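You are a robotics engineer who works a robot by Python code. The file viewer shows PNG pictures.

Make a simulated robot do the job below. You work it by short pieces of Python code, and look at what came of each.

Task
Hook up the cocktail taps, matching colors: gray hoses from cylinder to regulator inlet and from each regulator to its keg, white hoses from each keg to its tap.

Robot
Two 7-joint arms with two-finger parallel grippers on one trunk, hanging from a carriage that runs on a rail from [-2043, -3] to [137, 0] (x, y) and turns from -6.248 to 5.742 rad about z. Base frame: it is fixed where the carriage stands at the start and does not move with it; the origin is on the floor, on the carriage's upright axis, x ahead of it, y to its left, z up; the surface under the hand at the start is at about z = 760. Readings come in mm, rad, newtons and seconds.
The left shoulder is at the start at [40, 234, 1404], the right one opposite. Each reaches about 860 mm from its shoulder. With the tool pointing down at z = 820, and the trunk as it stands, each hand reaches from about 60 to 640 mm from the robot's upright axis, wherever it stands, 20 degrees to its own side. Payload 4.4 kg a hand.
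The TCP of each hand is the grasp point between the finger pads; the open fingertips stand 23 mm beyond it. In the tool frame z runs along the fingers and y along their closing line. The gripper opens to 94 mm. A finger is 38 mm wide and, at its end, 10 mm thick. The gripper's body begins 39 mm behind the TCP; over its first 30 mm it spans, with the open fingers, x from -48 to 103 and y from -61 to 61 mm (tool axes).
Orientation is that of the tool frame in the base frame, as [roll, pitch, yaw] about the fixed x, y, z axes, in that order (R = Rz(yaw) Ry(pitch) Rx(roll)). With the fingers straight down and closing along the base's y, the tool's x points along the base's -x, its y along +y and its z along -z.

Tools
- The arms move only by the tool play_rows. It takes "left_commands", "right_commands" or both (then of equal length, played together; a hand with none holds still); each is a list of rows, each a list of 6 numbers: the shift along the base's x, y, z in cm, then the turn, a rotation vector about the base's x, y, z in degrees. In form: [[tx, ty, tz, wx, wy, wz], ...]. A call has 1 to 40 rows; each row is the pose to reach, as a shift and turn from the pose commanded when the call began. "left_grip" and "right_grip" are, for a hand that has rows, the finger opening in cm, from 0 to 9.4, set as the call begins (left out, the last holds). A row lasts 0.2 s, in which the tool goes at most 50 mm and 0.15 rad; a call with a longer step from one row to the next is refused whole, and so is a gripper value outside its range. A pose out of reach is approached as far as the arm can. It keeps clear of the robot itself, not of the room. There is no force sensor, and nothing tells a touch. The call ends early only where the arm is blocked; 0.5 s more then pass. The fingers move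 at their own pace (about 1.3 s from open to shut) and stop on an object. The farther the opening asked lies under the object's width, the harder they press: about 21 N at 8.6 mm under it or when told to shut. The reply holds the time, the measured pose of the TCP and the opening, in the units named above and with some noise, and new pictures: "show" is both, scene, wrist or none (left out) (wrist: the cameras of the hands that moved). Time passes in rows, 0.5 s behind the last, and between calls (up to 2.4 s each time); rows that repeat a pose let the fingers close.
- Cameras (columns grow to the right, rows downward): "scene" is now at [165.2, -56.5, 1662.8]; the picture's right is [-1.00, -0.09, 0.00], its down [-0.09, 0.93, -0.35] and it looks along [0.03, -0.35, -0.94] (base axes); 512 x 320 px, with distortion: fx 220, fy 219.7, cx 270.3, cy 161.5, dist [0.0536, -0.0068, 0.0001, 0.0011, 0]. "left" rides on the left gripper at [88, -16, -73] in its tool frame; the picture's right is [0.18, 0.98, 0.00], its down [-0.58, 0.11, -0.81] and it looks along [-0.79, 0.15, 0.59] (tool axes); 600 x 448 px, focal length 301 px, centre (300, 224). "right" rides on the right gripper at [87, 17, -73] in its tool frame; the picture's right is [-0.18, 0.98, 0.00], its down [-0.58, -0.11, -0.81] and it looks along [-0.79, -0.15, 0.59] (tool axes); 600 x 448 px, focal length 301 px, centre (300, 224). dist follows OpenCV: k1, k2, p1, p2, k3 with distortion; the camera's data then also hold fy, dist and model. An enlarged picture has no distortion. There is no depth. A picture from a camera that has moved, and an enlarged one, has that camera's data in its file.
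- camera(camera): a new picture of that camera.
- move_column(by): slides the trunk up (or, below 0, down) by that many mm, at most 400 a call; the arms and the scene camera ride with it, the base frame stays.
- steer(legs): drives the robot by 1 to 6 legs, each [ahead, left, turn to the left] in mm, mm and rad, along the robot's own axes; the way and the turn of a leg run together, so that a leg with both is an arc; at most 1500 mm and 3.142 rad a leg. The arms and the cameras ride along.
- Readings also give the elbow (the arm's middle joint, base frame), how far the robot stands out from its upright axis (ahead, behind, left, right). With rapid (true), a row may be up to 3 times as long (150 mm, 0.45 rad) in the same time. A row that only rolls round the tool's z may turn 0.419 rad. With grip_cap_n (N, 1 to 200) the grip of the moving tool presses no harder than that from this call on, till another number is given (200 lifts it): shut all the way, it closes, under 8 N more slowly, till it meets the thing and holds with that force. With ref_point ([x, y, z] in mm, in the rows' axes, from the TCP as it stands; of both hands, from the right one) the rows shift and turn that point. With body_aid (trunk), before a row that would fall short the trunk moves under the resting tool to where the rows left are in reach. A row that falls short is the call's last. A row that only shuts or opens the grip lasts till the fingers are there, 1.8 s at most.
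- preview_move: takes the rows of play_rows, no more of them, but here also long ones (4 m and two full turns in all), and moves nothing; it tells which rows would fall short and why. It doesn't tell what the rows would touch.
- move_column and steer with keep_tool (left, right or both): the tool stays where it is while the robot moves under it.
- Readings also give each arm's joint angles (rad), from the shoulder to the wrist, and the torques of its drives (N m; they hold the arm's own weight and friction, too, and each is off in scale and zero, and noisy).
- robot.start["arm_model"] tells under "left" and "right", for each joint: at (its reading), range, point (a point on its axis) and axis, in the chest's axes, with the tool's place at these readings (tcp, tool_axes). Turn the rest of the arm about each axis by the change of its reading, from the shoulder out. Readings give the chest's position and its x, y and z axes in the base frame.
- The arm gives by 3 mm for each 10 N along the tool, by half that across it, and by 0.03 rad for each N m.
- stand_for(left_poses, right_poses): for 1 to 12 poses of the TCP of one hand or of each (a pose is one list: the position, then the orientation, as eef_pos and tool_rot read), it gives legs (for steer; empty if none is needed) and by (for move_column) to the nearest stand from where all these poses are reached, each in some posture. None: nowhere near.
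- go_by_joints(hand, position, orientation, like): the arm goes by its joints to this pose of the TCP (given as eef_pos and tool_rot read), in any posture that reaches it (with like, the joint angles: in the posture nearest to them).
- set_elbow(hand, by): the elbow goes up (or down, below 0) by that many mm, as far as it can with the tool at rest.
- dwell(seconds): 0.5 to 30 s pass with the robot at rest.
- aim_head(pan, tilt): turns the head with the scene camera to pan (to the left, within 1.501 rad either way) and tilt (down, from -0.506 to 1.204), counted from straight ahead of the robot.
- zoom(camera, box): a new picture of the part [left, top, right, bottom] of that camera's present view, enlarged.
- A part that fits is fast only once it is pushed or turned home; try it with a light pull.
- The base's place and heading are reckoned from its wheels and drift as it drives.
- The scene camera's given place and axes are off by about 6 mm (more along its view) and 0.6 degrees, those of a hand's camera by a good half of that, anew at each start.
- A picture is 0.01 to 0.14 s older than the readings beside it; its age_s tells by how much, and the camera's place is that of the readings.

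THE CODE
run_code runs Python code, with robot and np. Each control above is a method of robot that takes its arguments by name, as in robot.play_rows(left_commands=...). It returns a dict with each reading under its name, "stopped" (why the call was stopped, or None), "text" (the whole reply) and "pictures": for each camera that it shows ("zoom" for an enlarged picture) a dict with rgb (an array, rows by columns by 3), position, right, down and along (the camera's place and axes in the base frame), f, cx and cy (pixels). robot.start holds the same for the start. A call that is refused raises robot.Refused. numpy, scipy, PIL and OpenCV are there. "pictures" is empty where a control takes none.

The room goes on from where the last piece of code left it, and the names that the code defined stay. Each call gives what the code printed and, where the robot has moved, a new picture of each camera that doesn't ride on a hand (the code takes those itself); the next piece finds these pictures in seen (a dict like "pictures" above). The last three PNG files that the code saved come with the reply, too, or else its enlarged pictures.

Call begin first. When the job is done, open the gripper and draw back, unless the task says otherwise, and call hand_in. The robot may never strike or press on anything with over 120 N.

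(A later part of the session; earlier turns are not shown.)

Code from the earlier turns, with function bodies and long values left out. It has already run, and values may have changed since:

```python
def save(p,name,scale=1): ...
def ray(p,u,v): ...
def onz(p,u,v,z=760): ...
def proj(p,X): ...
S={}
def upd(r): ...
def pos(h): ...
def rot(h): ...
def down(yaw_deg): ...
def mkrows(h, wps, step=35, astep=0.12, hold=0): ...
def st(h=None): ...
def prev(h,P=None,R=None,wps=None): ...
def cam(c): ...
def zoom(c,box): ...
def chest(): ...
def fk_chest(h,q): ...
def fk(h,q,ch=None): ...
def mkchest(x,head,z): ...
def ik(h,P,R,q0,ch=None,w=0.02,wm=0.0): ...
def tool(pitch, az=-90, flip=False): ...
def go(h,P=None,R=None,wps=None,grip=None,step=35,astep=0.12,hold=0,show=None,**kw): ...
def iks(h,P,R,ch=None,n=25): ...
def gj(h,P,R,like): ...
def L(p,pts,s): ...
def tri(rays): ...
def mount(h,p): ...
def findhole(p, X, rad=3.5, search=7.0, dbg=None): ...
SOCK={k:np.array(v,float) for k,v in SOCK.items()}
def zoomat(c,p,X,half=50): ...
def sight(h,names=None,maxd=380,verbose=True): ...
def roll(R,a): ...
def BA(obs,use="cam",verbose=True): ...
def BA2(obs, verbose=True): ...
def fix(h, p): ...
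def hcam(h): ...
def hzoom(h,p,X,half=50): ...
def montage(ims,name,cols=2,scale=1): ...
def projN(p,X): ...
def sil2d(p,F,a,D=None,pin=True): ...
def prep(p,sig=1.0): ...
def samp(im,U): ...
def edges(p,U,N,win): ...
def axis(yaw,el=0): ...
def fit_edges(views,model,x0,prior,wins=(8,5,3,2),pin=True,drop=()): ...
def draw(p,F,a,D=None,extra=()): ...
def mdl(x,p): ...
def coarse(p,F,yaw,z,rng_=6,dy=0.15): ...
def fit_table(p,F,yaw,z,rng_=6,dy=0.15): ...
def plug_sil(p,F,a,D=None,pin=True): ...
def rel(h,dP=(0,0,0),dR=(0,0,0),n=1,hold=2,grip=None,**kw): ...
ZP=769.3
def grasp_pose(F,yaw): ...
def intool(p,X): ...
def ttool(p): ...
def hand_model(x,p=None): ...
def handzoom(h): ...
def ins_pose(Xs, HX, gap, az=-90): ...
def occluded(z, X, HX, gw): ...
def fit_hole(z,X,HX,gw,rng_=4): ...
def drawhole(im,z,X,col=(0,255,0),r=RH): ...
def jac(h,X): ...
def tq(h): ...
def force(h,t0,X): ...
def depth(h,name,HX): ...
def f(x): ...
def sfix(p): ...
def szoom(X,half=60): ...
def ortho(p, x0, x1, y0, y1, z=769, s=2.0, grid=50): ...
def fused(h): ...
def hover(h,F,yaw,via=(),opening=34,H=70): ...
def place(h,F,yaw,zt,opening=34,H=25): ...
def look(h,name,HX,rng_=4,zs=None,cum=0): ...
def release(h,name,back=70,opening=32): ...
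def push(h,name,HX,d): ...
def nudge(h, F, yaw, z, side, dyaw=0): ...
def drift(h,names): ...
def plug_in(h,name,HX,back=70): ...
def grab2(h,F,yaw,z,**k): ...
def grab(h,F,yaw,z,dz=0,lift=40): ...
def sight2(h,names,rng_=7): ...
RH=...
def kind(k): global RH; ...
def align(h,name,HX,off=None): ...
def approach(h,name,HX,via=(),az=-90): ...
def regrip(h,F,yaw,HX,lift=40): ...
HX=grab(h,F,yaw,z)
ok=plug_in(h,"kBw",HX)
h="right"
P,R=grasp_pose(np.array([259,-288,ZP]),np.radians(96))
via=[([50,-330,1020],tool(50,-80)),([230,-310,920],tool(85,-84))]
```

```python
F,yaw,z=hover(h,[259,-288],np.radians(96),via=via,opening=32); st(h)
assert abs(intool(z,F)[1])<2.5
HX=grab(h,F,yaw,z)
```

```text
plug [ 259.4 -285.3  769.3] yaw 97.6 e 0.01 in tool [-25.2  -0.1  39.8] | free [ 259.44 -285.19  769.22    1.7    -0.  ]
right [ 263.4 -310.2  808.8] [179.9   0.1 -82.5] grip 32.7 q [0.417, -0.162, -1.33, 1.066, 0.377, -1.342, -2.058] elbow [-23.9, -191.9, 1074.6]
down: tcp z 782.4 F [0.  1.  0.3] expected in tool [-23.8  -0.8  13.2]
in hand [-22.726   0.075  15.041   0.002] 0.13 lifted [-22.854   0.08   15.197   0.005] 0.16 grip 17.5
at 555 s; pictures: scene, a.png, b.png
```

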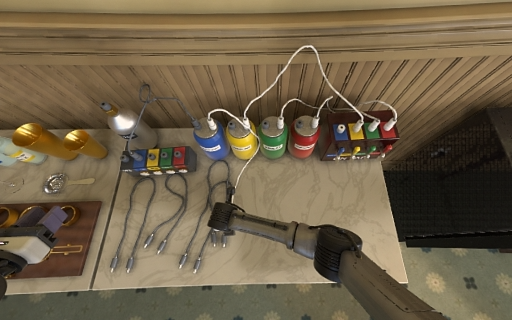

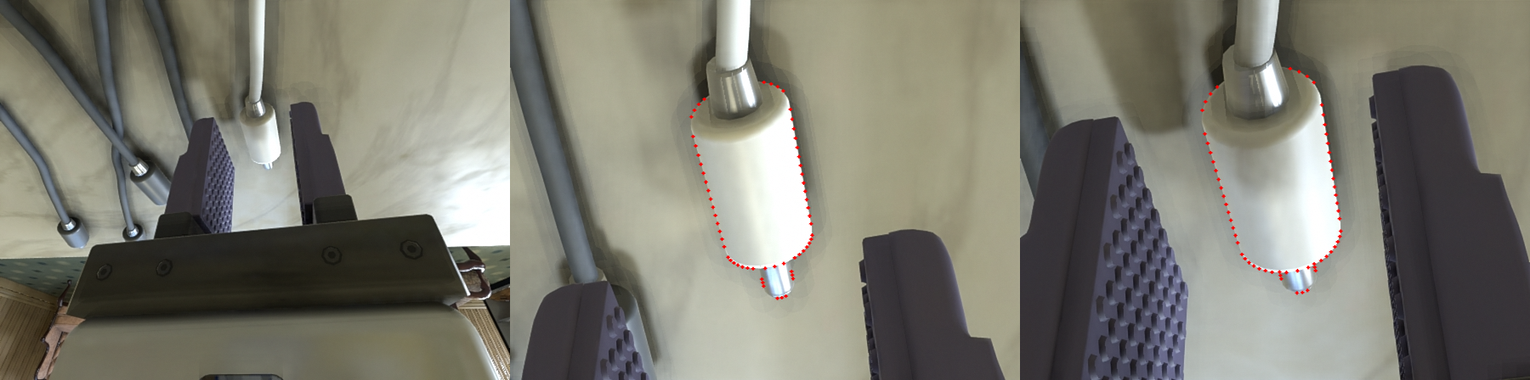

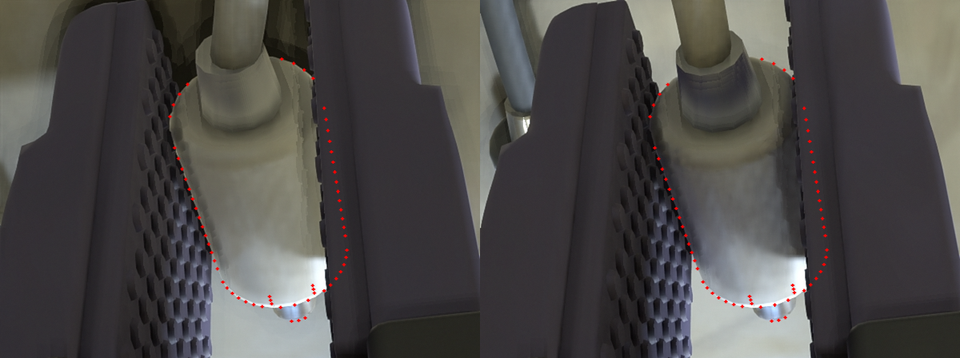

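```python
w=[([230,-340,950],tool(75,-84)),([160,-460,1200],tool(10,-85)),([120,-590,1370],tool(-5,-90))]
w2=[([0,-600,1300],tool(0)),([-125,-590,1130],tool(0))]
_=prev(h,wps=w+w2)
go(h,wps=w,step=30,hold=2); go(h,wps=w2,step=22,hold=3); st(h)
save(szoom([100,-640,1080],110),"a.png",2); save(cam(h),"c.png")
```

```text
every row is in reach
!! off target [ 0.8  1.  -4.9] 
right [-125.2 -590.4 1131.8] [153.  -89.7 -63.3] grip 17.5 q [0.862, 0.85, -1.428, 1.84, -0.703, -1.038, -1.286] elbow [-374.4, -244.7, 1231.5]
at 565 s; pictures: scene, a.png, c.png
```

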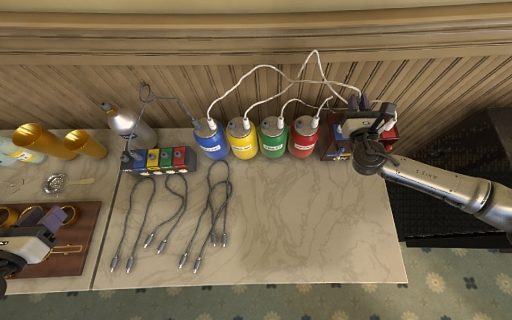

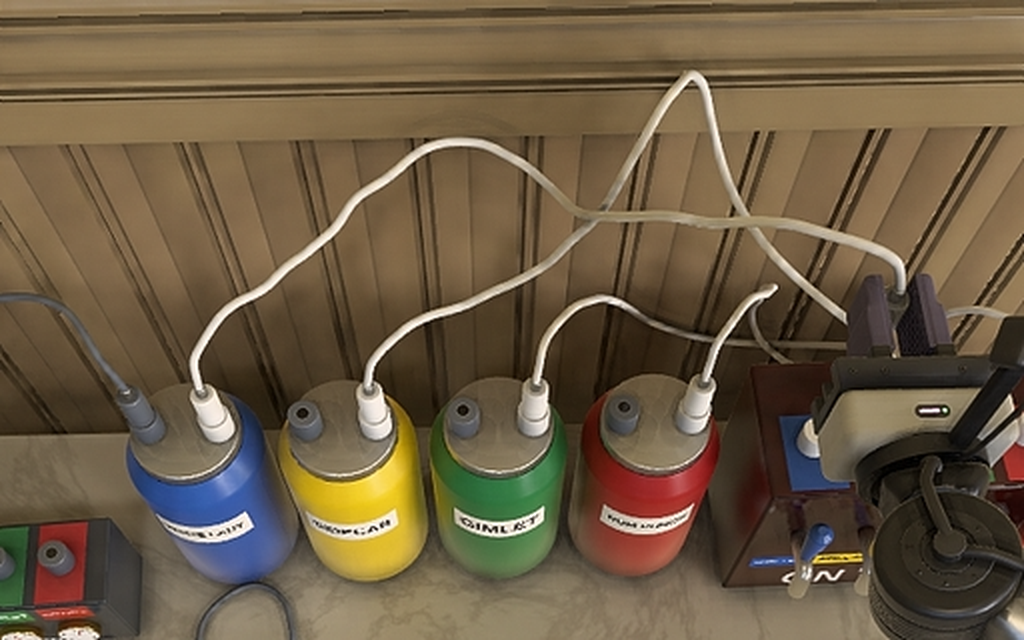

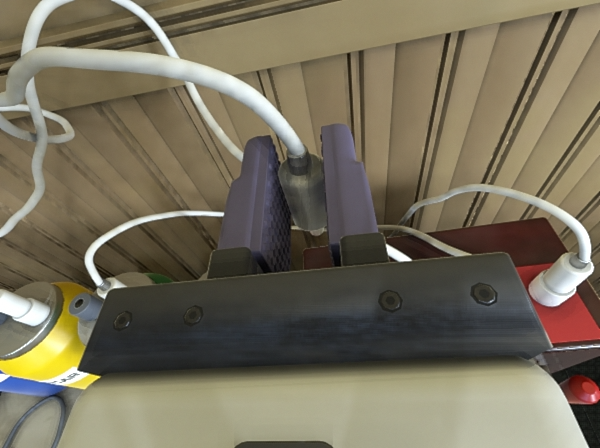

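```python
d,z=approach(h,"tB",HX,via=[([-128,-585,1060],tool(0))]); st(h)
```

```text
tB hole-map [ 0.55 -0.55  0.  ] score 0.48 vis 0.60 hole-tip [  0.63   0.06 -14.41] axis [ 0.001  0.003 -1.   ]
right [-131.4 -598.6 1021.1] [-167.6  -89.6 -102.1] grip 17.5 q [0.738, 0.721, -1.463, 1.513, -0.967, -0.974, -1.009] elbow [-337.8, -242.3, 1182.7]
at 566 s; pictures: scene, d.png
```

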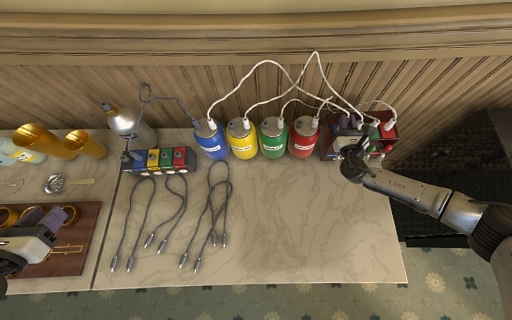

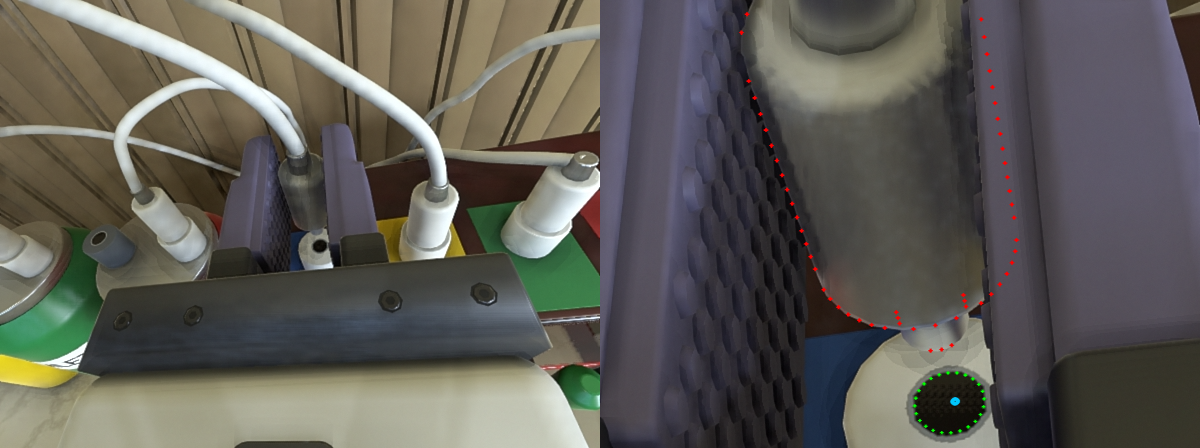

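```python
ok=plug_in(h,"tB",HX)
if ok:
    go(h,wps=[([-140,-440,1050],tool(0,-90)),([-260,-330,1060],tool(30))],hold=1)
    go("left",[560,-130,1150],tool(60),hold=1); st("left")
    z=szoom([450,-340,769],105); save({"rgb":ortho(z,200,720,-600,-120,s=2.0)},"d.png")
```

```text
tB hole-map [ 0.55 -0.55  0.  ] score 0.48 vis 0.60 hole-tip [  0.63   0.06 -14.41] axis [ 0.001  0.003 -1.   ]
tB hole-map [ 1.  -1.2  0. ] score 0.44 vis 0.38 hole-tip [-0.87  0.84 -8.4 ] axis [ 0.002 -0.007 -1.   ]
tB hole-map [-0.05  0.05  0.  ] score 0.38 vis 0.40 hole-tip [ 0.13  0.01 -4.12] axis [ 0.001 -0.007 -1.   ]
depth:force 1.4:-1 3.2:1 4.2:3 7.5:3 7.9:6 9.6:10 12.2:9 13.6:9 14.8:9 14.8:13 15.2:16 last F [ 0.4  1.8 16.1]
pull 14.7:7 15.1:0 14.8:-4 held
!! off target [ 31.5 -65.7 -10.9] 
left [ 591.5 -195.7 1139.1] [179.6 -41.5 -89.6] grip 32.8 q [0.187, 2.098, -1.506, 2.512, -0.89, -0.639, -0.737] elbow [696.5, -17.7, 1560.9]
at 583 s; pictures: scene, b.png, c.png, d.png
```

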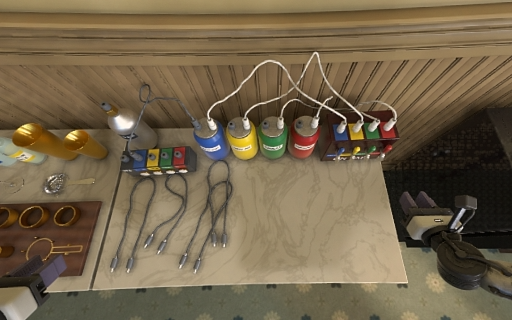

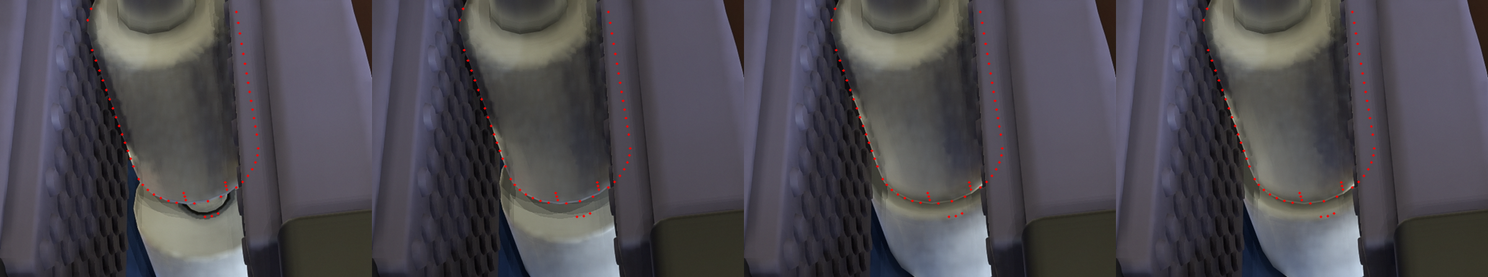

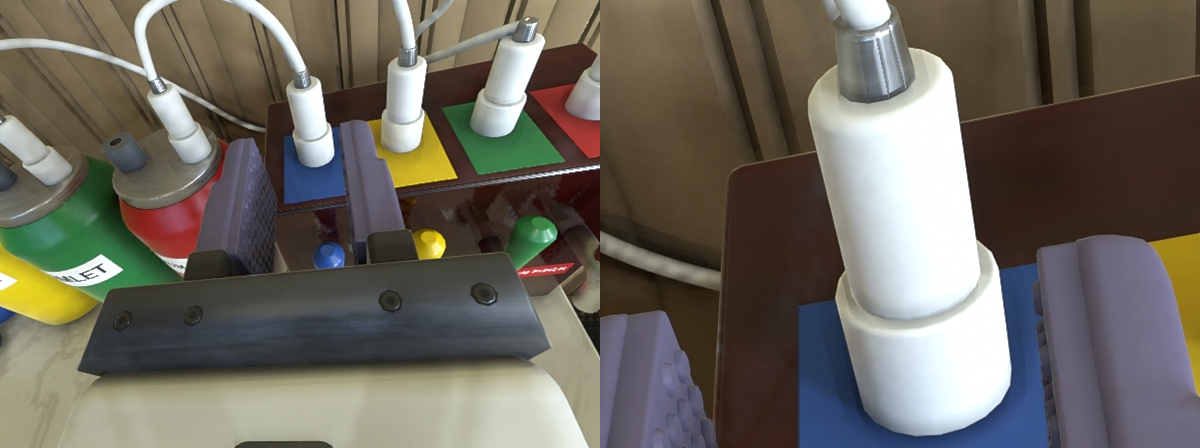

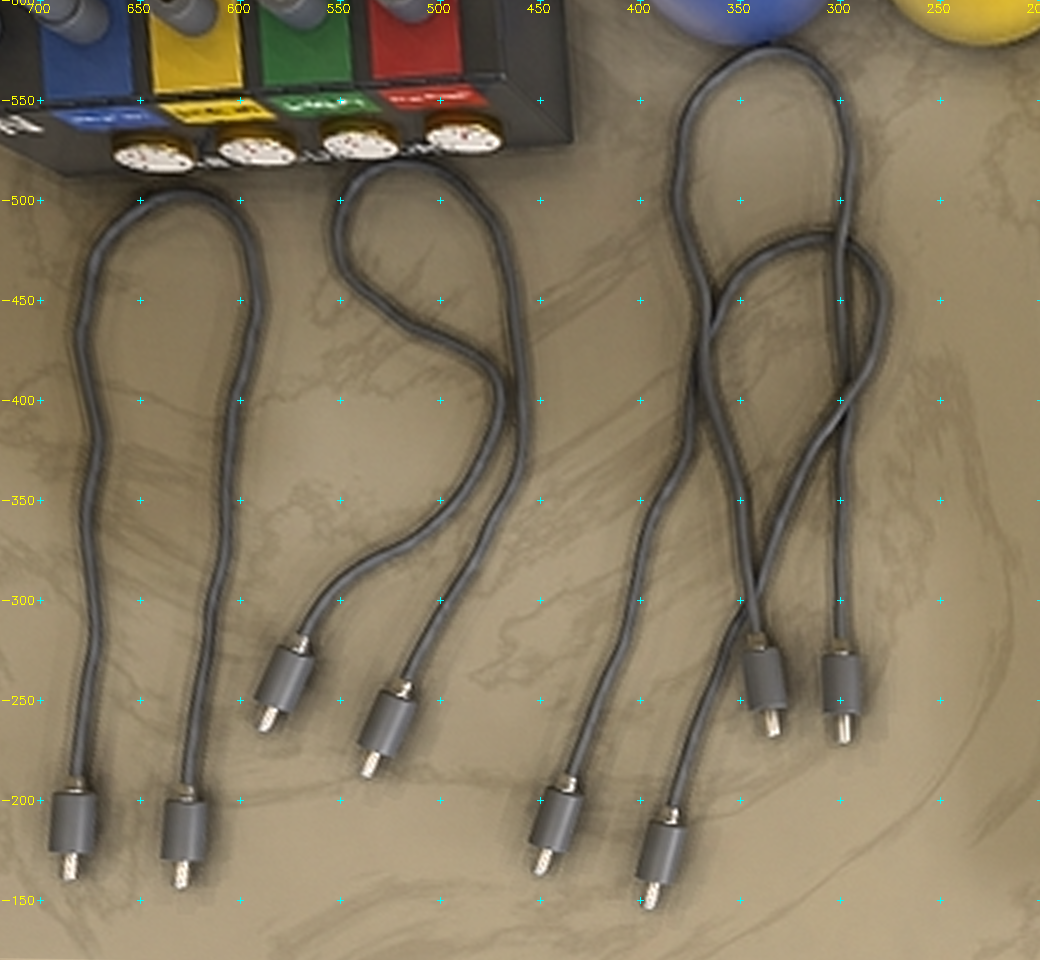

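```python
h="left"; kind("gray"); drawhole.__defaults__=((0,255,0),RH)
F,yaw,z=hover(h,[628,-170],np.radians(86),via=[([620,-220,980],tool(75))],opening=34); st(h)
assert abs(intool(z,F)[1])<2.5
HX=grab(h,F,yaw,z)
```

```text
plug [ 631.8 -169.1  769.3] yaw 87.0 e 0.51 in tool [-25.   -1.2  39.3] | free [ 631.75 -167.25  767.4     1.51    0.  ]
left [ 628.7 -194.   808.6] [-179.8    0.1  -93.4] grip 33.7 q [-0.358, 1.136, -0.609, 1.597, 0.871, -0.705, -2.766] elbow [689.5, -10.9, 1229.4]
down: tcp z 784.5 F [ 0.1 -0.  -0.4] expected in tool [-24.   -0.1  15. ]
in hand [-26.495  -0.057  15.507  -0.001] 0.21 lifted [-26.801  -0.033  15.482  -0.002] 0.20 grip 17.6
at 591 s; pictures: scene, a.png, b.png
```

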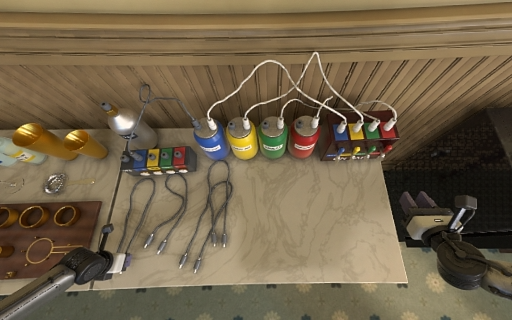

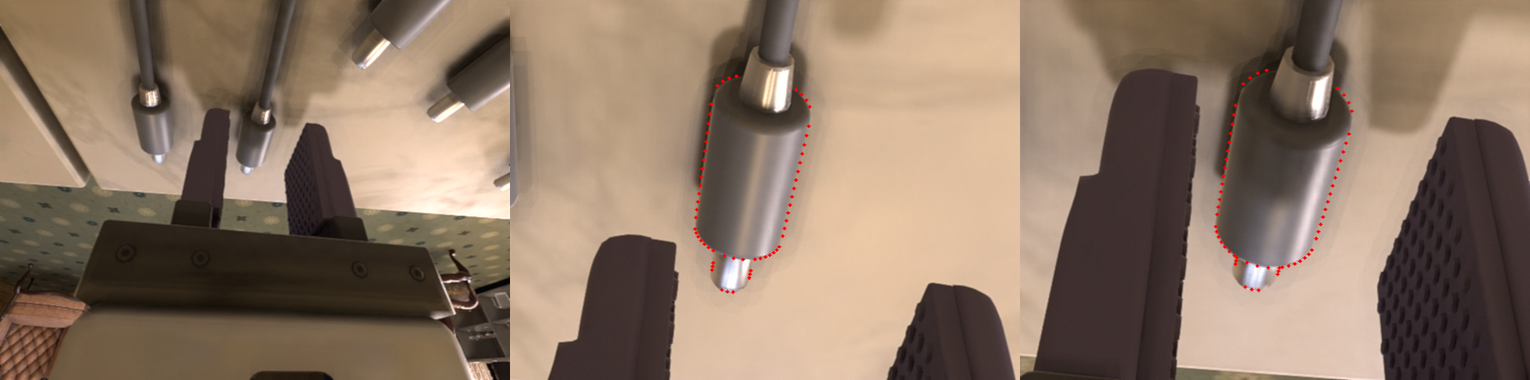

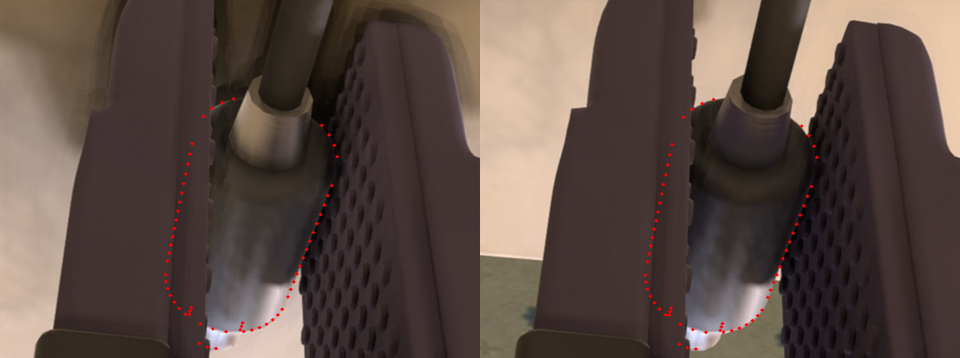

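```python
w=[([590,-250,950],tool(75,-85)),([550,-420,1110],tool(0,-70)),([640,-520,1115],tool(0,-82))]
P,R=ins_pose(SOCK["cyl"],HX,12,-85); _=prev(h,wps=w+[(P+[0,0,25],R),(P-[0,0,38],R)])
go(h,wps=w,step=28,hold=3); st(h)
save(szoom([650,-520,950],90),"a.png",1.8); save(cam(h),"c.png",1.3)
```

```text
every row is in reach
left [ 639.  -518.9 1117.8] [177.8 -89.6 -80.1] grip 17.6 q [-0.164, 0.918, -0.058, 1.744, -0.956, -0.332, -1.278] elbow [655.4, -39.8, 1170.9]
at 597 s; pictures: scene, a.png, c.png
```

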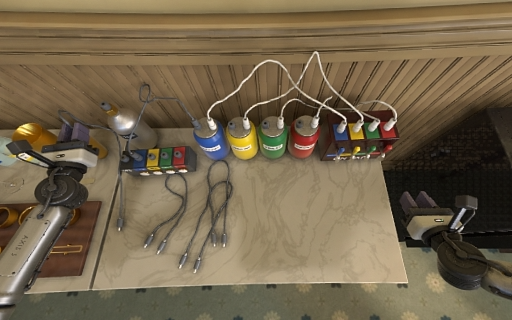

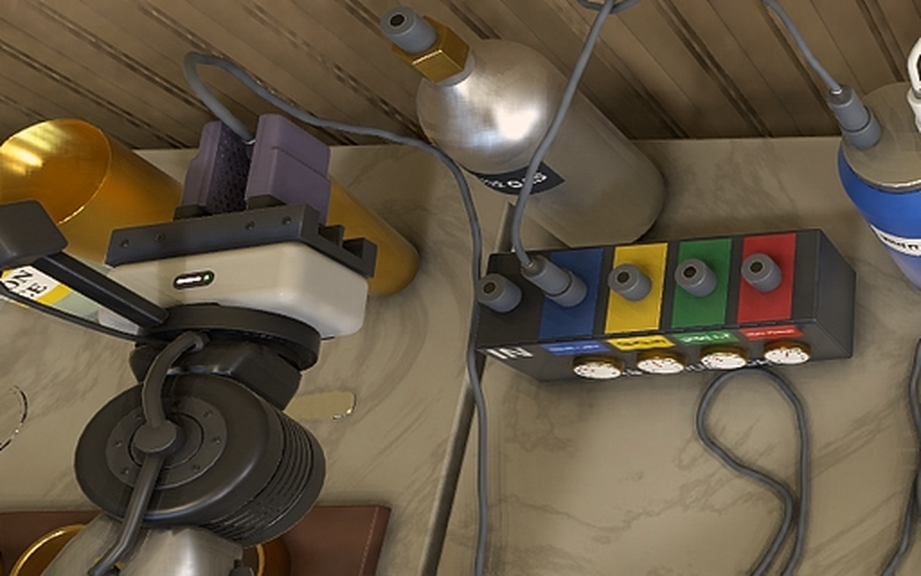

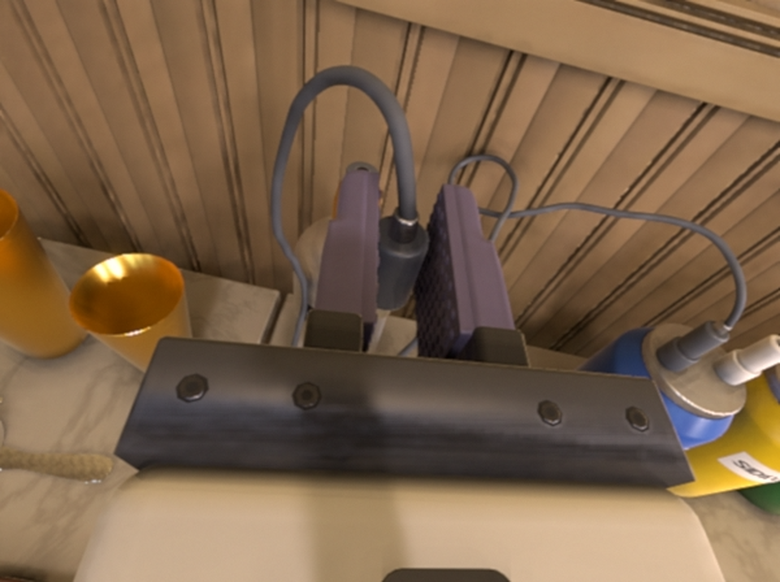

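```python
d,z=approach(h,"cyl",HX,via=[([672,-590,1105],tool(0,-85))],az=-88); st(h)
save(szoom([650,-560,950],90),"a.png",1.8)
```

```text
!! off target [ 2.  -0.5 -3.6] 
cyl hole-map [ 2.2  -0.65  0.  ] score 0.45 vis 0.58 hole-tip [-5.72 -0.03 -9.81] axis [ 0.007  0.001 -1.   ]
left [ 674.2 -662.7 1081.4] [-87.  -89.7 179.3] grip 17.6 q [0.415, 0.489, 0.188, 1.028, -1.192, 0.344, -1.604] elbow [535.1, -204.3, 1117.6]
at 600 s; pictures: scene, d.png, a.png
```

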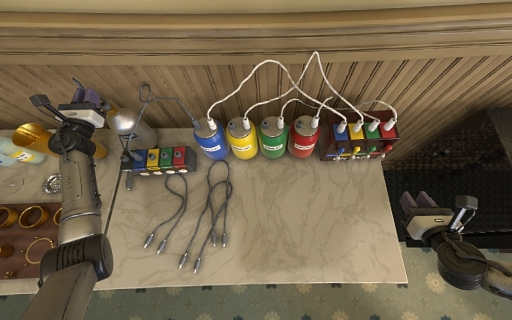

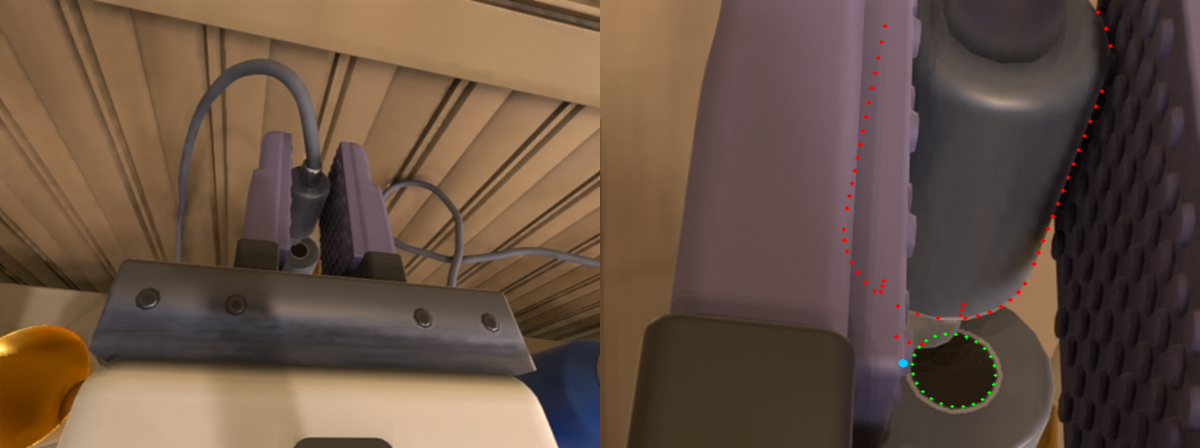

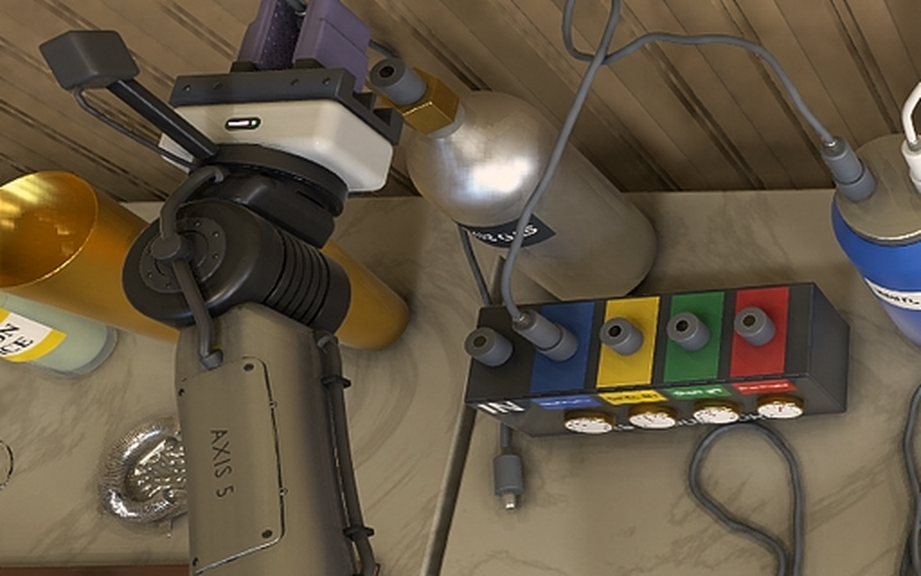

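```python
SOCK["cyl"][:2]+=[1.5,-0.3]
ok=plug_in(h,"cyl",HX)
```

```text
cyl hole-map [0.5 0.1 0. ] score 0.47 vis 0.58 hole-tip [-5.96  0.37 -9.86] axis [ 0.007  0.001 -1.   ]
cyl hole-map [-0.55 -0.9   0.  ] score 0.45 vis 0.52 hole-tip [-4.7   0.25 -8.21] axis [-0.005 -0.007 -1.   ]
cyl hole-map [-0.2  -0.25  0.  ] score 0.46 vis 0.33 hole-tip [-2.55 -0.81 -6.27] axis [-0.004 -0.009 -1.   ]
cyl hole-map [-0.7 -0.6  0. ] score 0.22 vis 0.21 hole-tip [-0.24 -0.94 -4.63] axis [-0.004 -0.01  -1.   ]
depth:force 1.9:0 1.7:3 1.8:8 5.1:3 5.6:4 7.8:5 8.8:4 9.7:5 10.1:7 11.0:8 11.0:10 11.9:13 12.0:14 15.1:11 16.2:12 16.3:15 last F [-0.8  1.9 14.6]
pull 16.9:7 16.3:1 16.1:0 15.2:-1 15.0:-2 15.4:-4 held
at 619 s; pictures: scene, a.png, b.png, c.png
```

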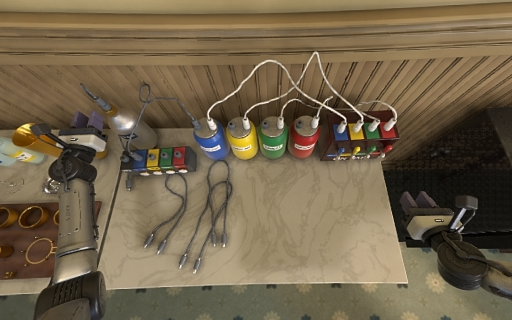

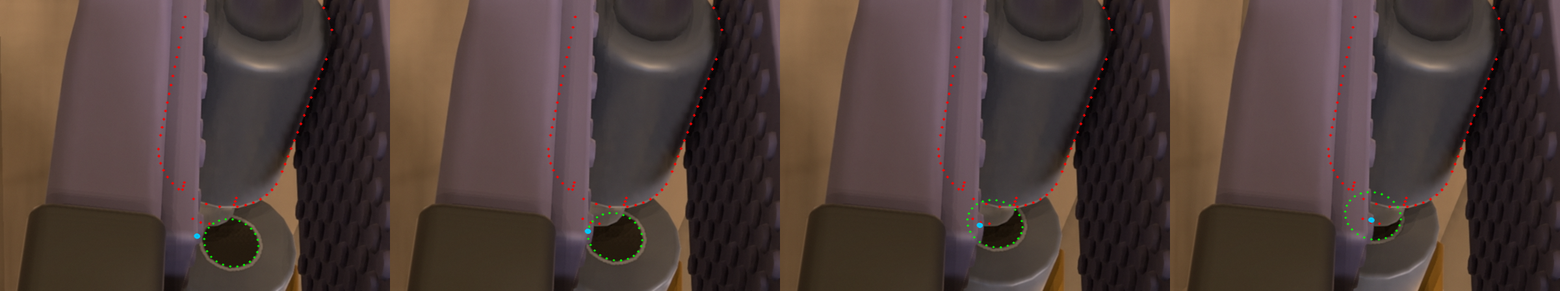

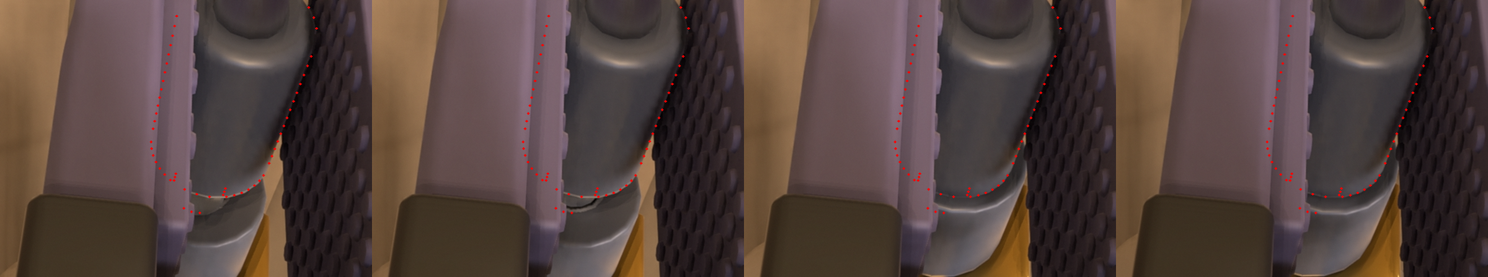

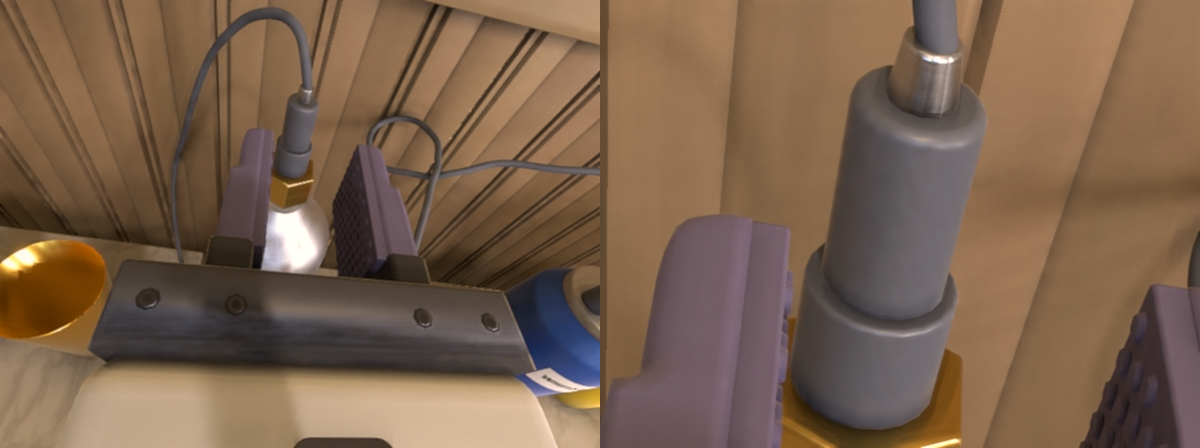

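```python
go(h,wps=[([670,-470,1080],tool(0)),([690,-420,950],tool(35))],hold=2); st(h)
p=hcam(h); save(p,"a.png",1.5); z=hzoom(h,p,[700,-480,769],130); save({"rgb":ortho(z,620,780,-560,-410,s=5.0,grid=20)},"b.png")
```

```text
left [ 688.2 -420.4  948.1] [179.7 -55.2 -90. ] grip 31.4 q [-0.232, 1.206, -0.457, 1.527, -0.85, -0.14, -1.047] elbow [700.6, -38.5, 1252.9]
at 621 s; pictures: scene, a.png, b.png
```

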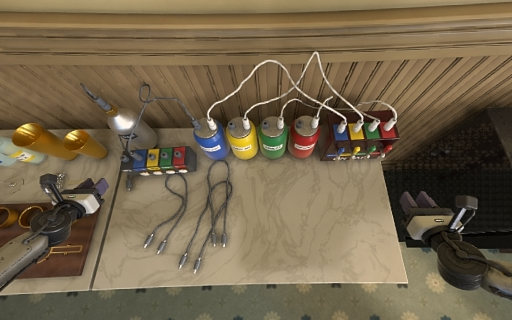

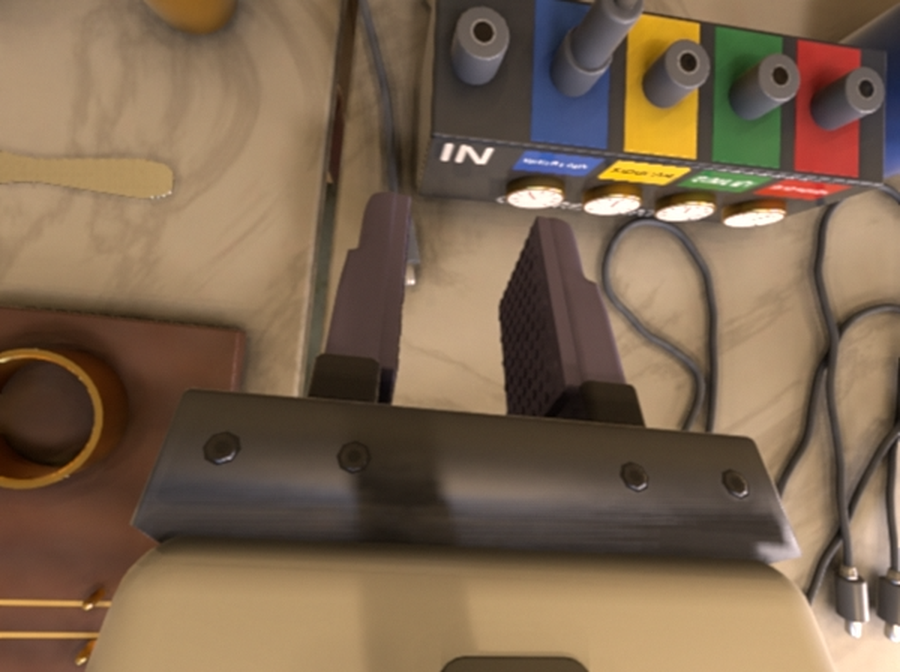

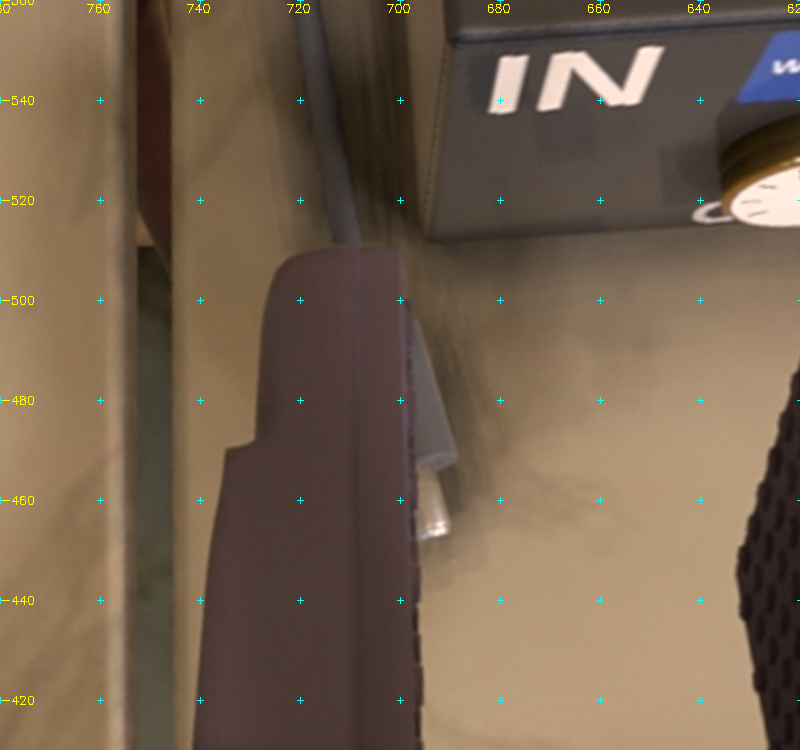

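```python
def tilt_pose(F,yaw,pitch,sc,clear=1.8):
    R=tool(pitch,np.degrees(yaw)+180); corner=np.array([F[0],F[1],0])+axis(yaw)*sc+[0,0,759.8+clear]
    return corner-R.apply([-19,0,23]),R
F=np.array([698,-466,ZP]); yaw=np.radians(104)
P,R=tilt_pose(F,yaw,48,-9); _=prev(h,wps=[(P+[0,10,40],R),(P,R)])
go(h,P+[0,15,32],R,grip=28,hold=3); st(h)
p=hcam(h); z=hzoom(h,p,F-axis(yaw)*10,100); F,yaw,e=fit_table(z,F,yaw,ZP,6,0.16); print(F,np.degrees(yaw),e)
montage([p,draw(z,F,axis(yaw))],"a.png")
```

```text
every row is in reach
left [ 701.1 -459.7  823.8] [-179.9  -42.1  -75.9] grip 27.6 q [0.429, 0.991, -1.257, 1.031, -0.272, -0.188, -1.274] elbow [654.1, -147.6, 1200.6]
[ 698.14914848 -465.31527372  769.3       ] 106.01596844548041 0.03461229048341954
at 623 s; pictures: scene, a.png
```

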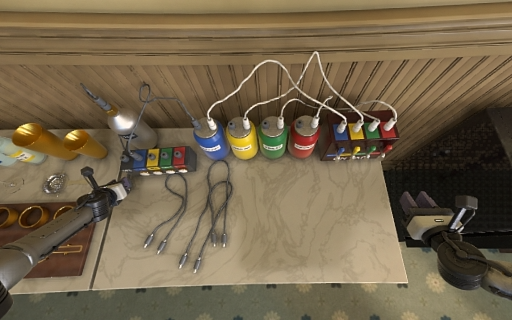

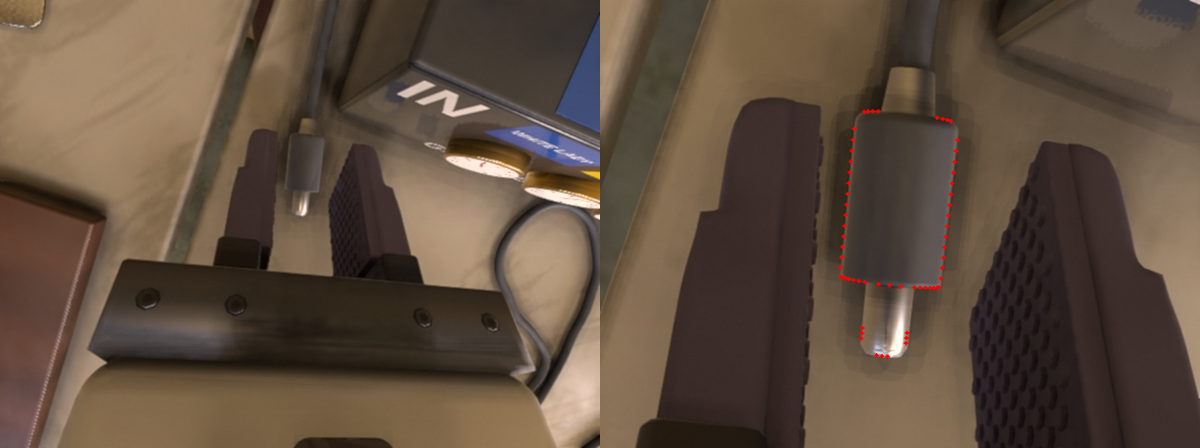

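```python
print("corner",onz(p,340,108,760))
P,R=tilt_pose(F,np.radians(104),48,-9); T0=tq(h)
rel(h,P+[0,3,10]-z["tP"],n=3,hold=2); Pf,_=fused(h); print(Pf-P,force(h,T0,F).round(1))
rel(h,0.5*(P-Pf)+0.5*np.array([0,-3,-10]),n=3,hold=2); Pf,_=fused(h); print(Pf-P,force(h,T0,F).round(1))
rel(h,hold=0,grip=0); rel(h,hold=1); print(S[h+"_grip_width"]); p1=cam(h)
assert 15<S[h+"_grip_width"]<20
rel(h,[0,5,10],n=2,hold=0); rel(h,[-18,120,0],n=8,hold=2); montage([p1,cam(h)],"a.png"); st(h)
```

```text
corner [ 693.76624408 -516.23463273  760.        ]
[0.80324974 4.33617186 9.84762838] [0.  0.7 2. ]
[-0.00054649  1.59934875 -0.41489537] [-0.2  2.7  4.4]
17.6
left [ 680.1 -348.5  800.8] [180.  -42.1 -75.9] grip 17.9 q [-0.04, 1.033, -0.86, 1.271, -0.613, -0.298, -1.107] elbow [663.0, -60.2, 1189.4]
at 629 s; pictures: scene, a.png
```

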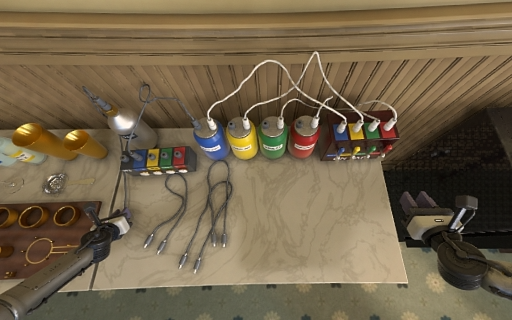

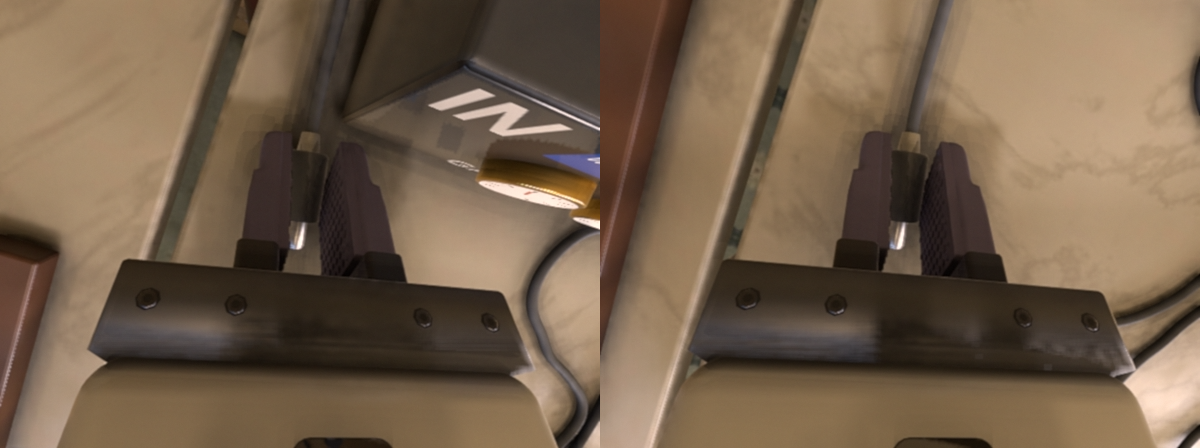

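```python
rel(h,[0,0,-9.5],n=3,hold=2); rel(h,hold=0,grip=26); rel(h,hold=2)
F=F+[-18,125,0]; p=hcam(h); z=hzoom(h,p,F-axis(yaw)*10,100); F,yaw,e=fit_table(z,F,yaw,ZP,4,0.12); print(F,np.degrees(yaw),e); im1=draw(z,F,axis(yaw))
w=[tilt_pose(F,yaw,pt,-9+4*(pt-48)/42,5.5) for pt in(48,55,62,69,76,83,90)]
_=prev(h,wps=w)
go(h,wps=w,step=6,astep=0.05,hold=3); st(h)
p=hcam(h); z=hzoom(h,p,F-axis(yaw)*10,90); F,yaw,e=fit_table(z,F,yaw,ZP,3,0.08); print(F,np.degrees(yaw),e,intool(z,F))
montage([im1,p,draw(z,F,axis(yaw))],"a.png",3,0.85)
```

```text
[ 679.58050054 -339.17654381  769.3       ] 107.90169315044459 0.062176181565567076
every row is in reach
left [ 686.9 -361.8  787.1] [-179.7    0.3  -72.4] grip 25.9 q [0.853, 0.962, -2.063, 0.977, 1.925, -0.457, -2.913] elbow [644.3, -212.7, 1237.2]
[ 678.68688315 -335.48760458  769.3       ] 112.73908887903794 0.09222854372956066 [-27.44291403   0.15733622  16.9700226 ]
at 637 s; pictures: scene, a.png
```

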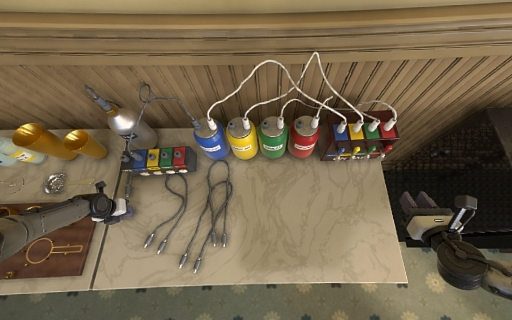

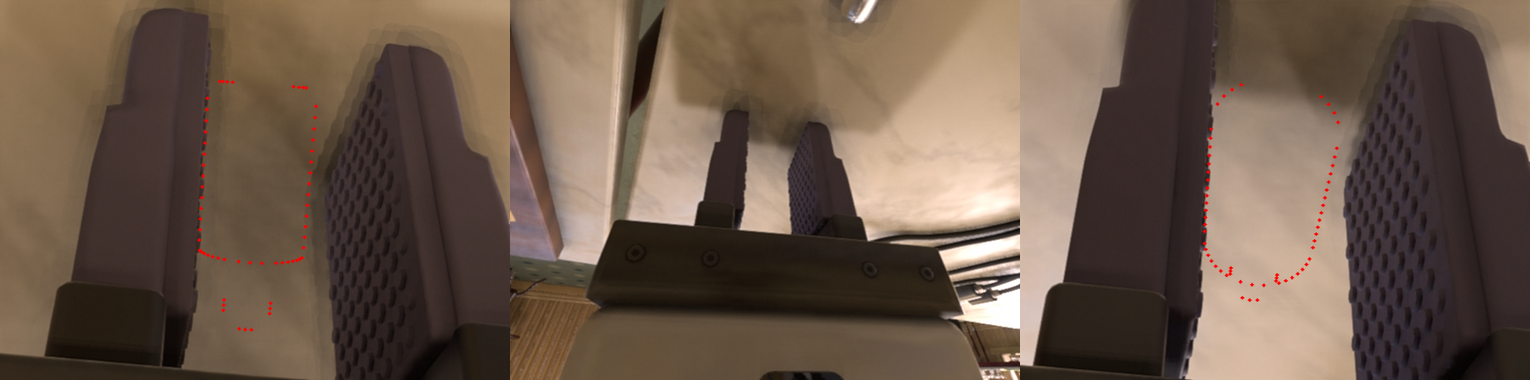

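```python
go(h,wps=[(pos(h)+[0,0,30],None),([700,-400,860],tool(50,-75))],step=15,astep=0.08,hold=3); st(h)
p=hcam(h); z=hzoom(h,p,[690,-440,769],130); montage([p,ortho(z,620,780,-520,-370,s=3.0,grid=20)],"a.png",2,1.2)
```

```text
left [ 699.8 -398.3  858.4] [179.6 -40.  -74.8] grip 25.9 q [0.251, 1.182, -1.148, 1.356, -0.208, -0.309, -1.309] elbow [692.8, -102.9, 1241.6]
at 640 s; pictures: scene, a.png
```

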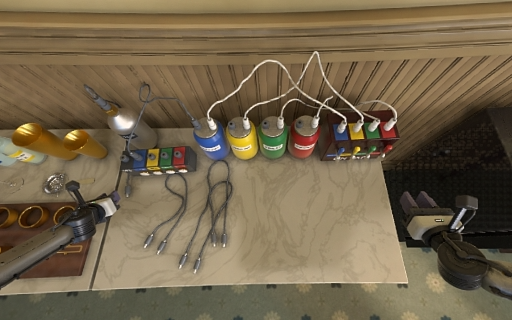

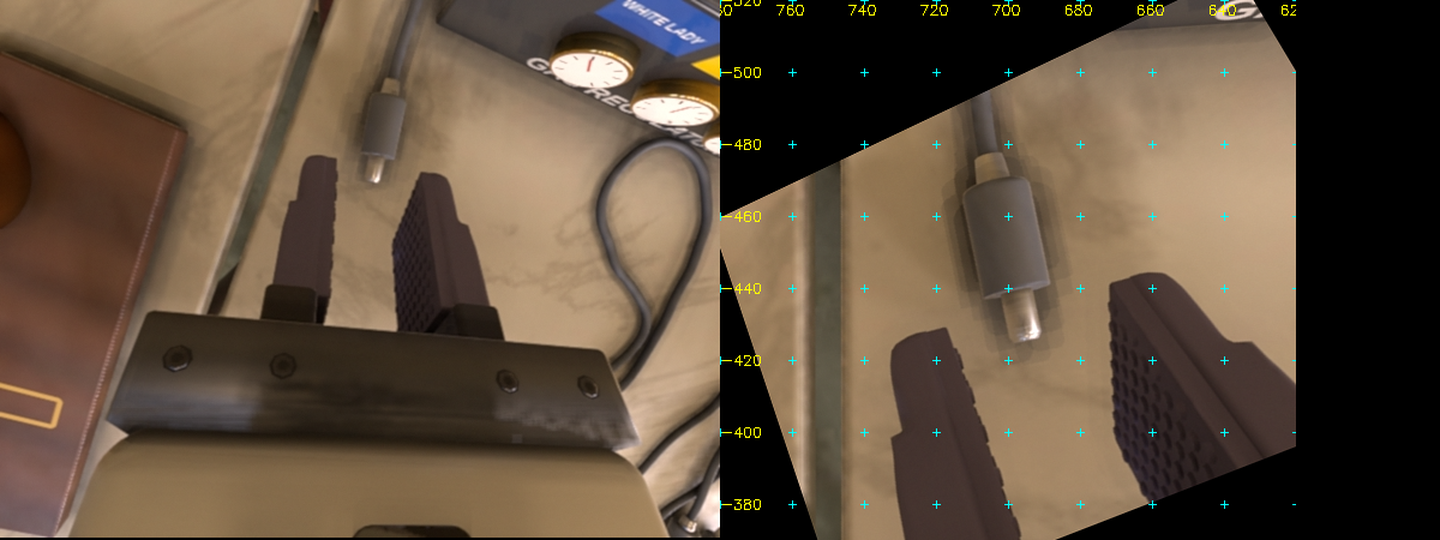

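```python
pA=p
go(h,[660,-400,900],tool(25,-90),step=20,hold=3); pB=hcam(h); save(pA,"a.png",1.5); save(pB,"b.png",1.5)
```

```text
at 641 s; pictures: scene, a.png, b.png
```

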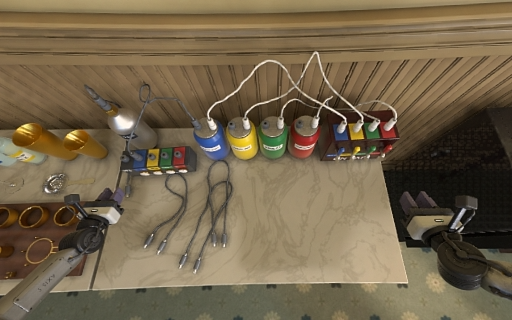

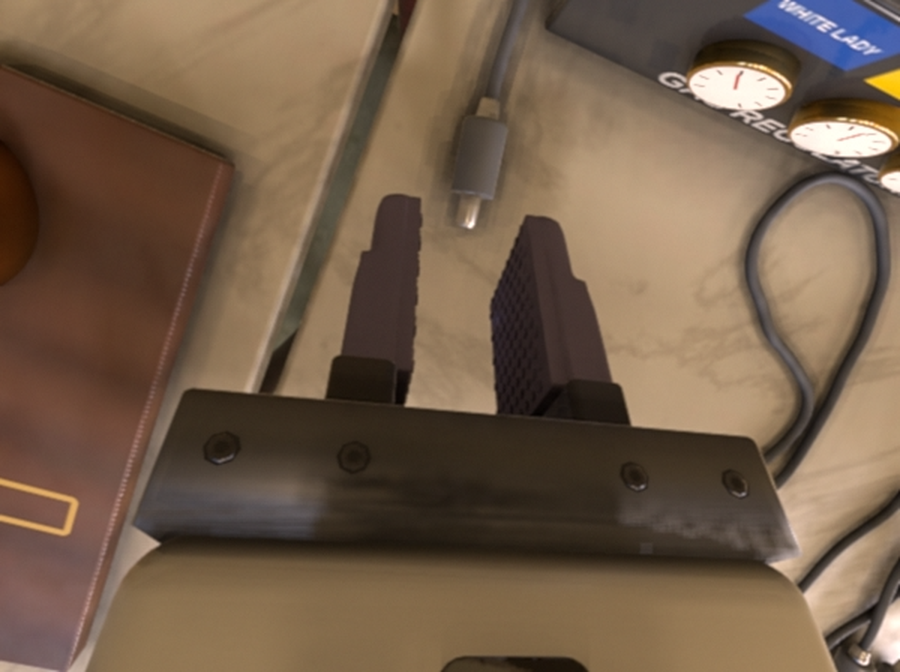

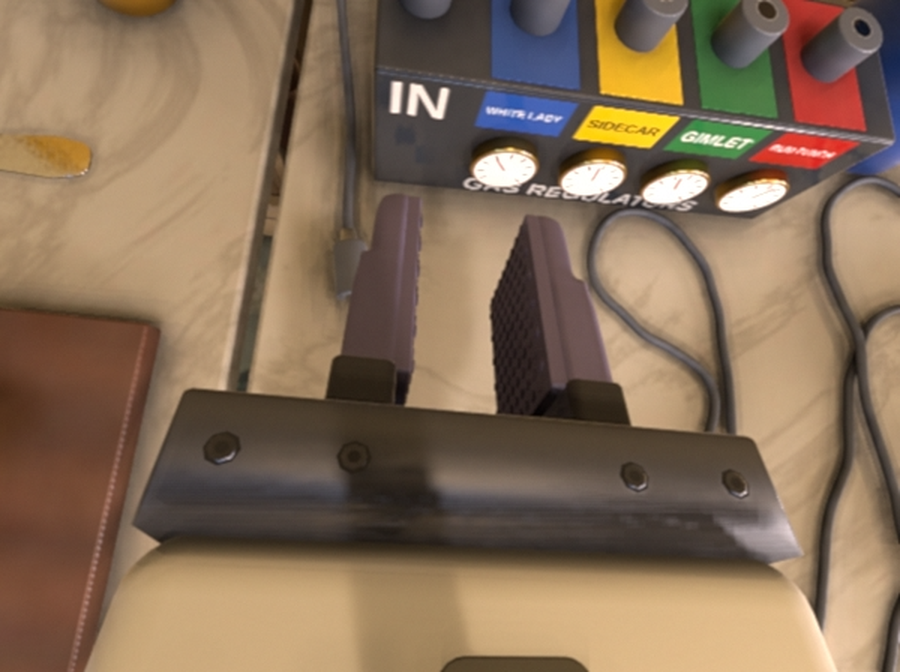

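```python
print("gauge",tri([ray(pA,738/1.5,88/1.5),ray(pB,503/1.5,167/1.5)]))
F=np.array([697.5,-439,ZP]); yaw=np.radians(101); P,R=grasp_pose(F,yaw)
via=[([700,-420,900],tool(90,-79))]
r=prev(h,wps=via+[(P+[0,0,70],R),(P,R)])
if "every row" in r["text"]:
    F,yaw,z=hover(h,F,yaw,via=via,opening=30); st(h)
```

```text
gauge (array([ 626.50927334, -509.29452478,  802.36219361]), [0.1, 0.1])
left hand would fall short: row 13 (row 13: the arm is stretched; short by 12.0 mm and 0.0 rad; the last pose is in reach with the trunk moved by -100.0 mm; with body_aid the robot looks for a place from which the rows are in reach)
at 641 s; pictures: scene
```

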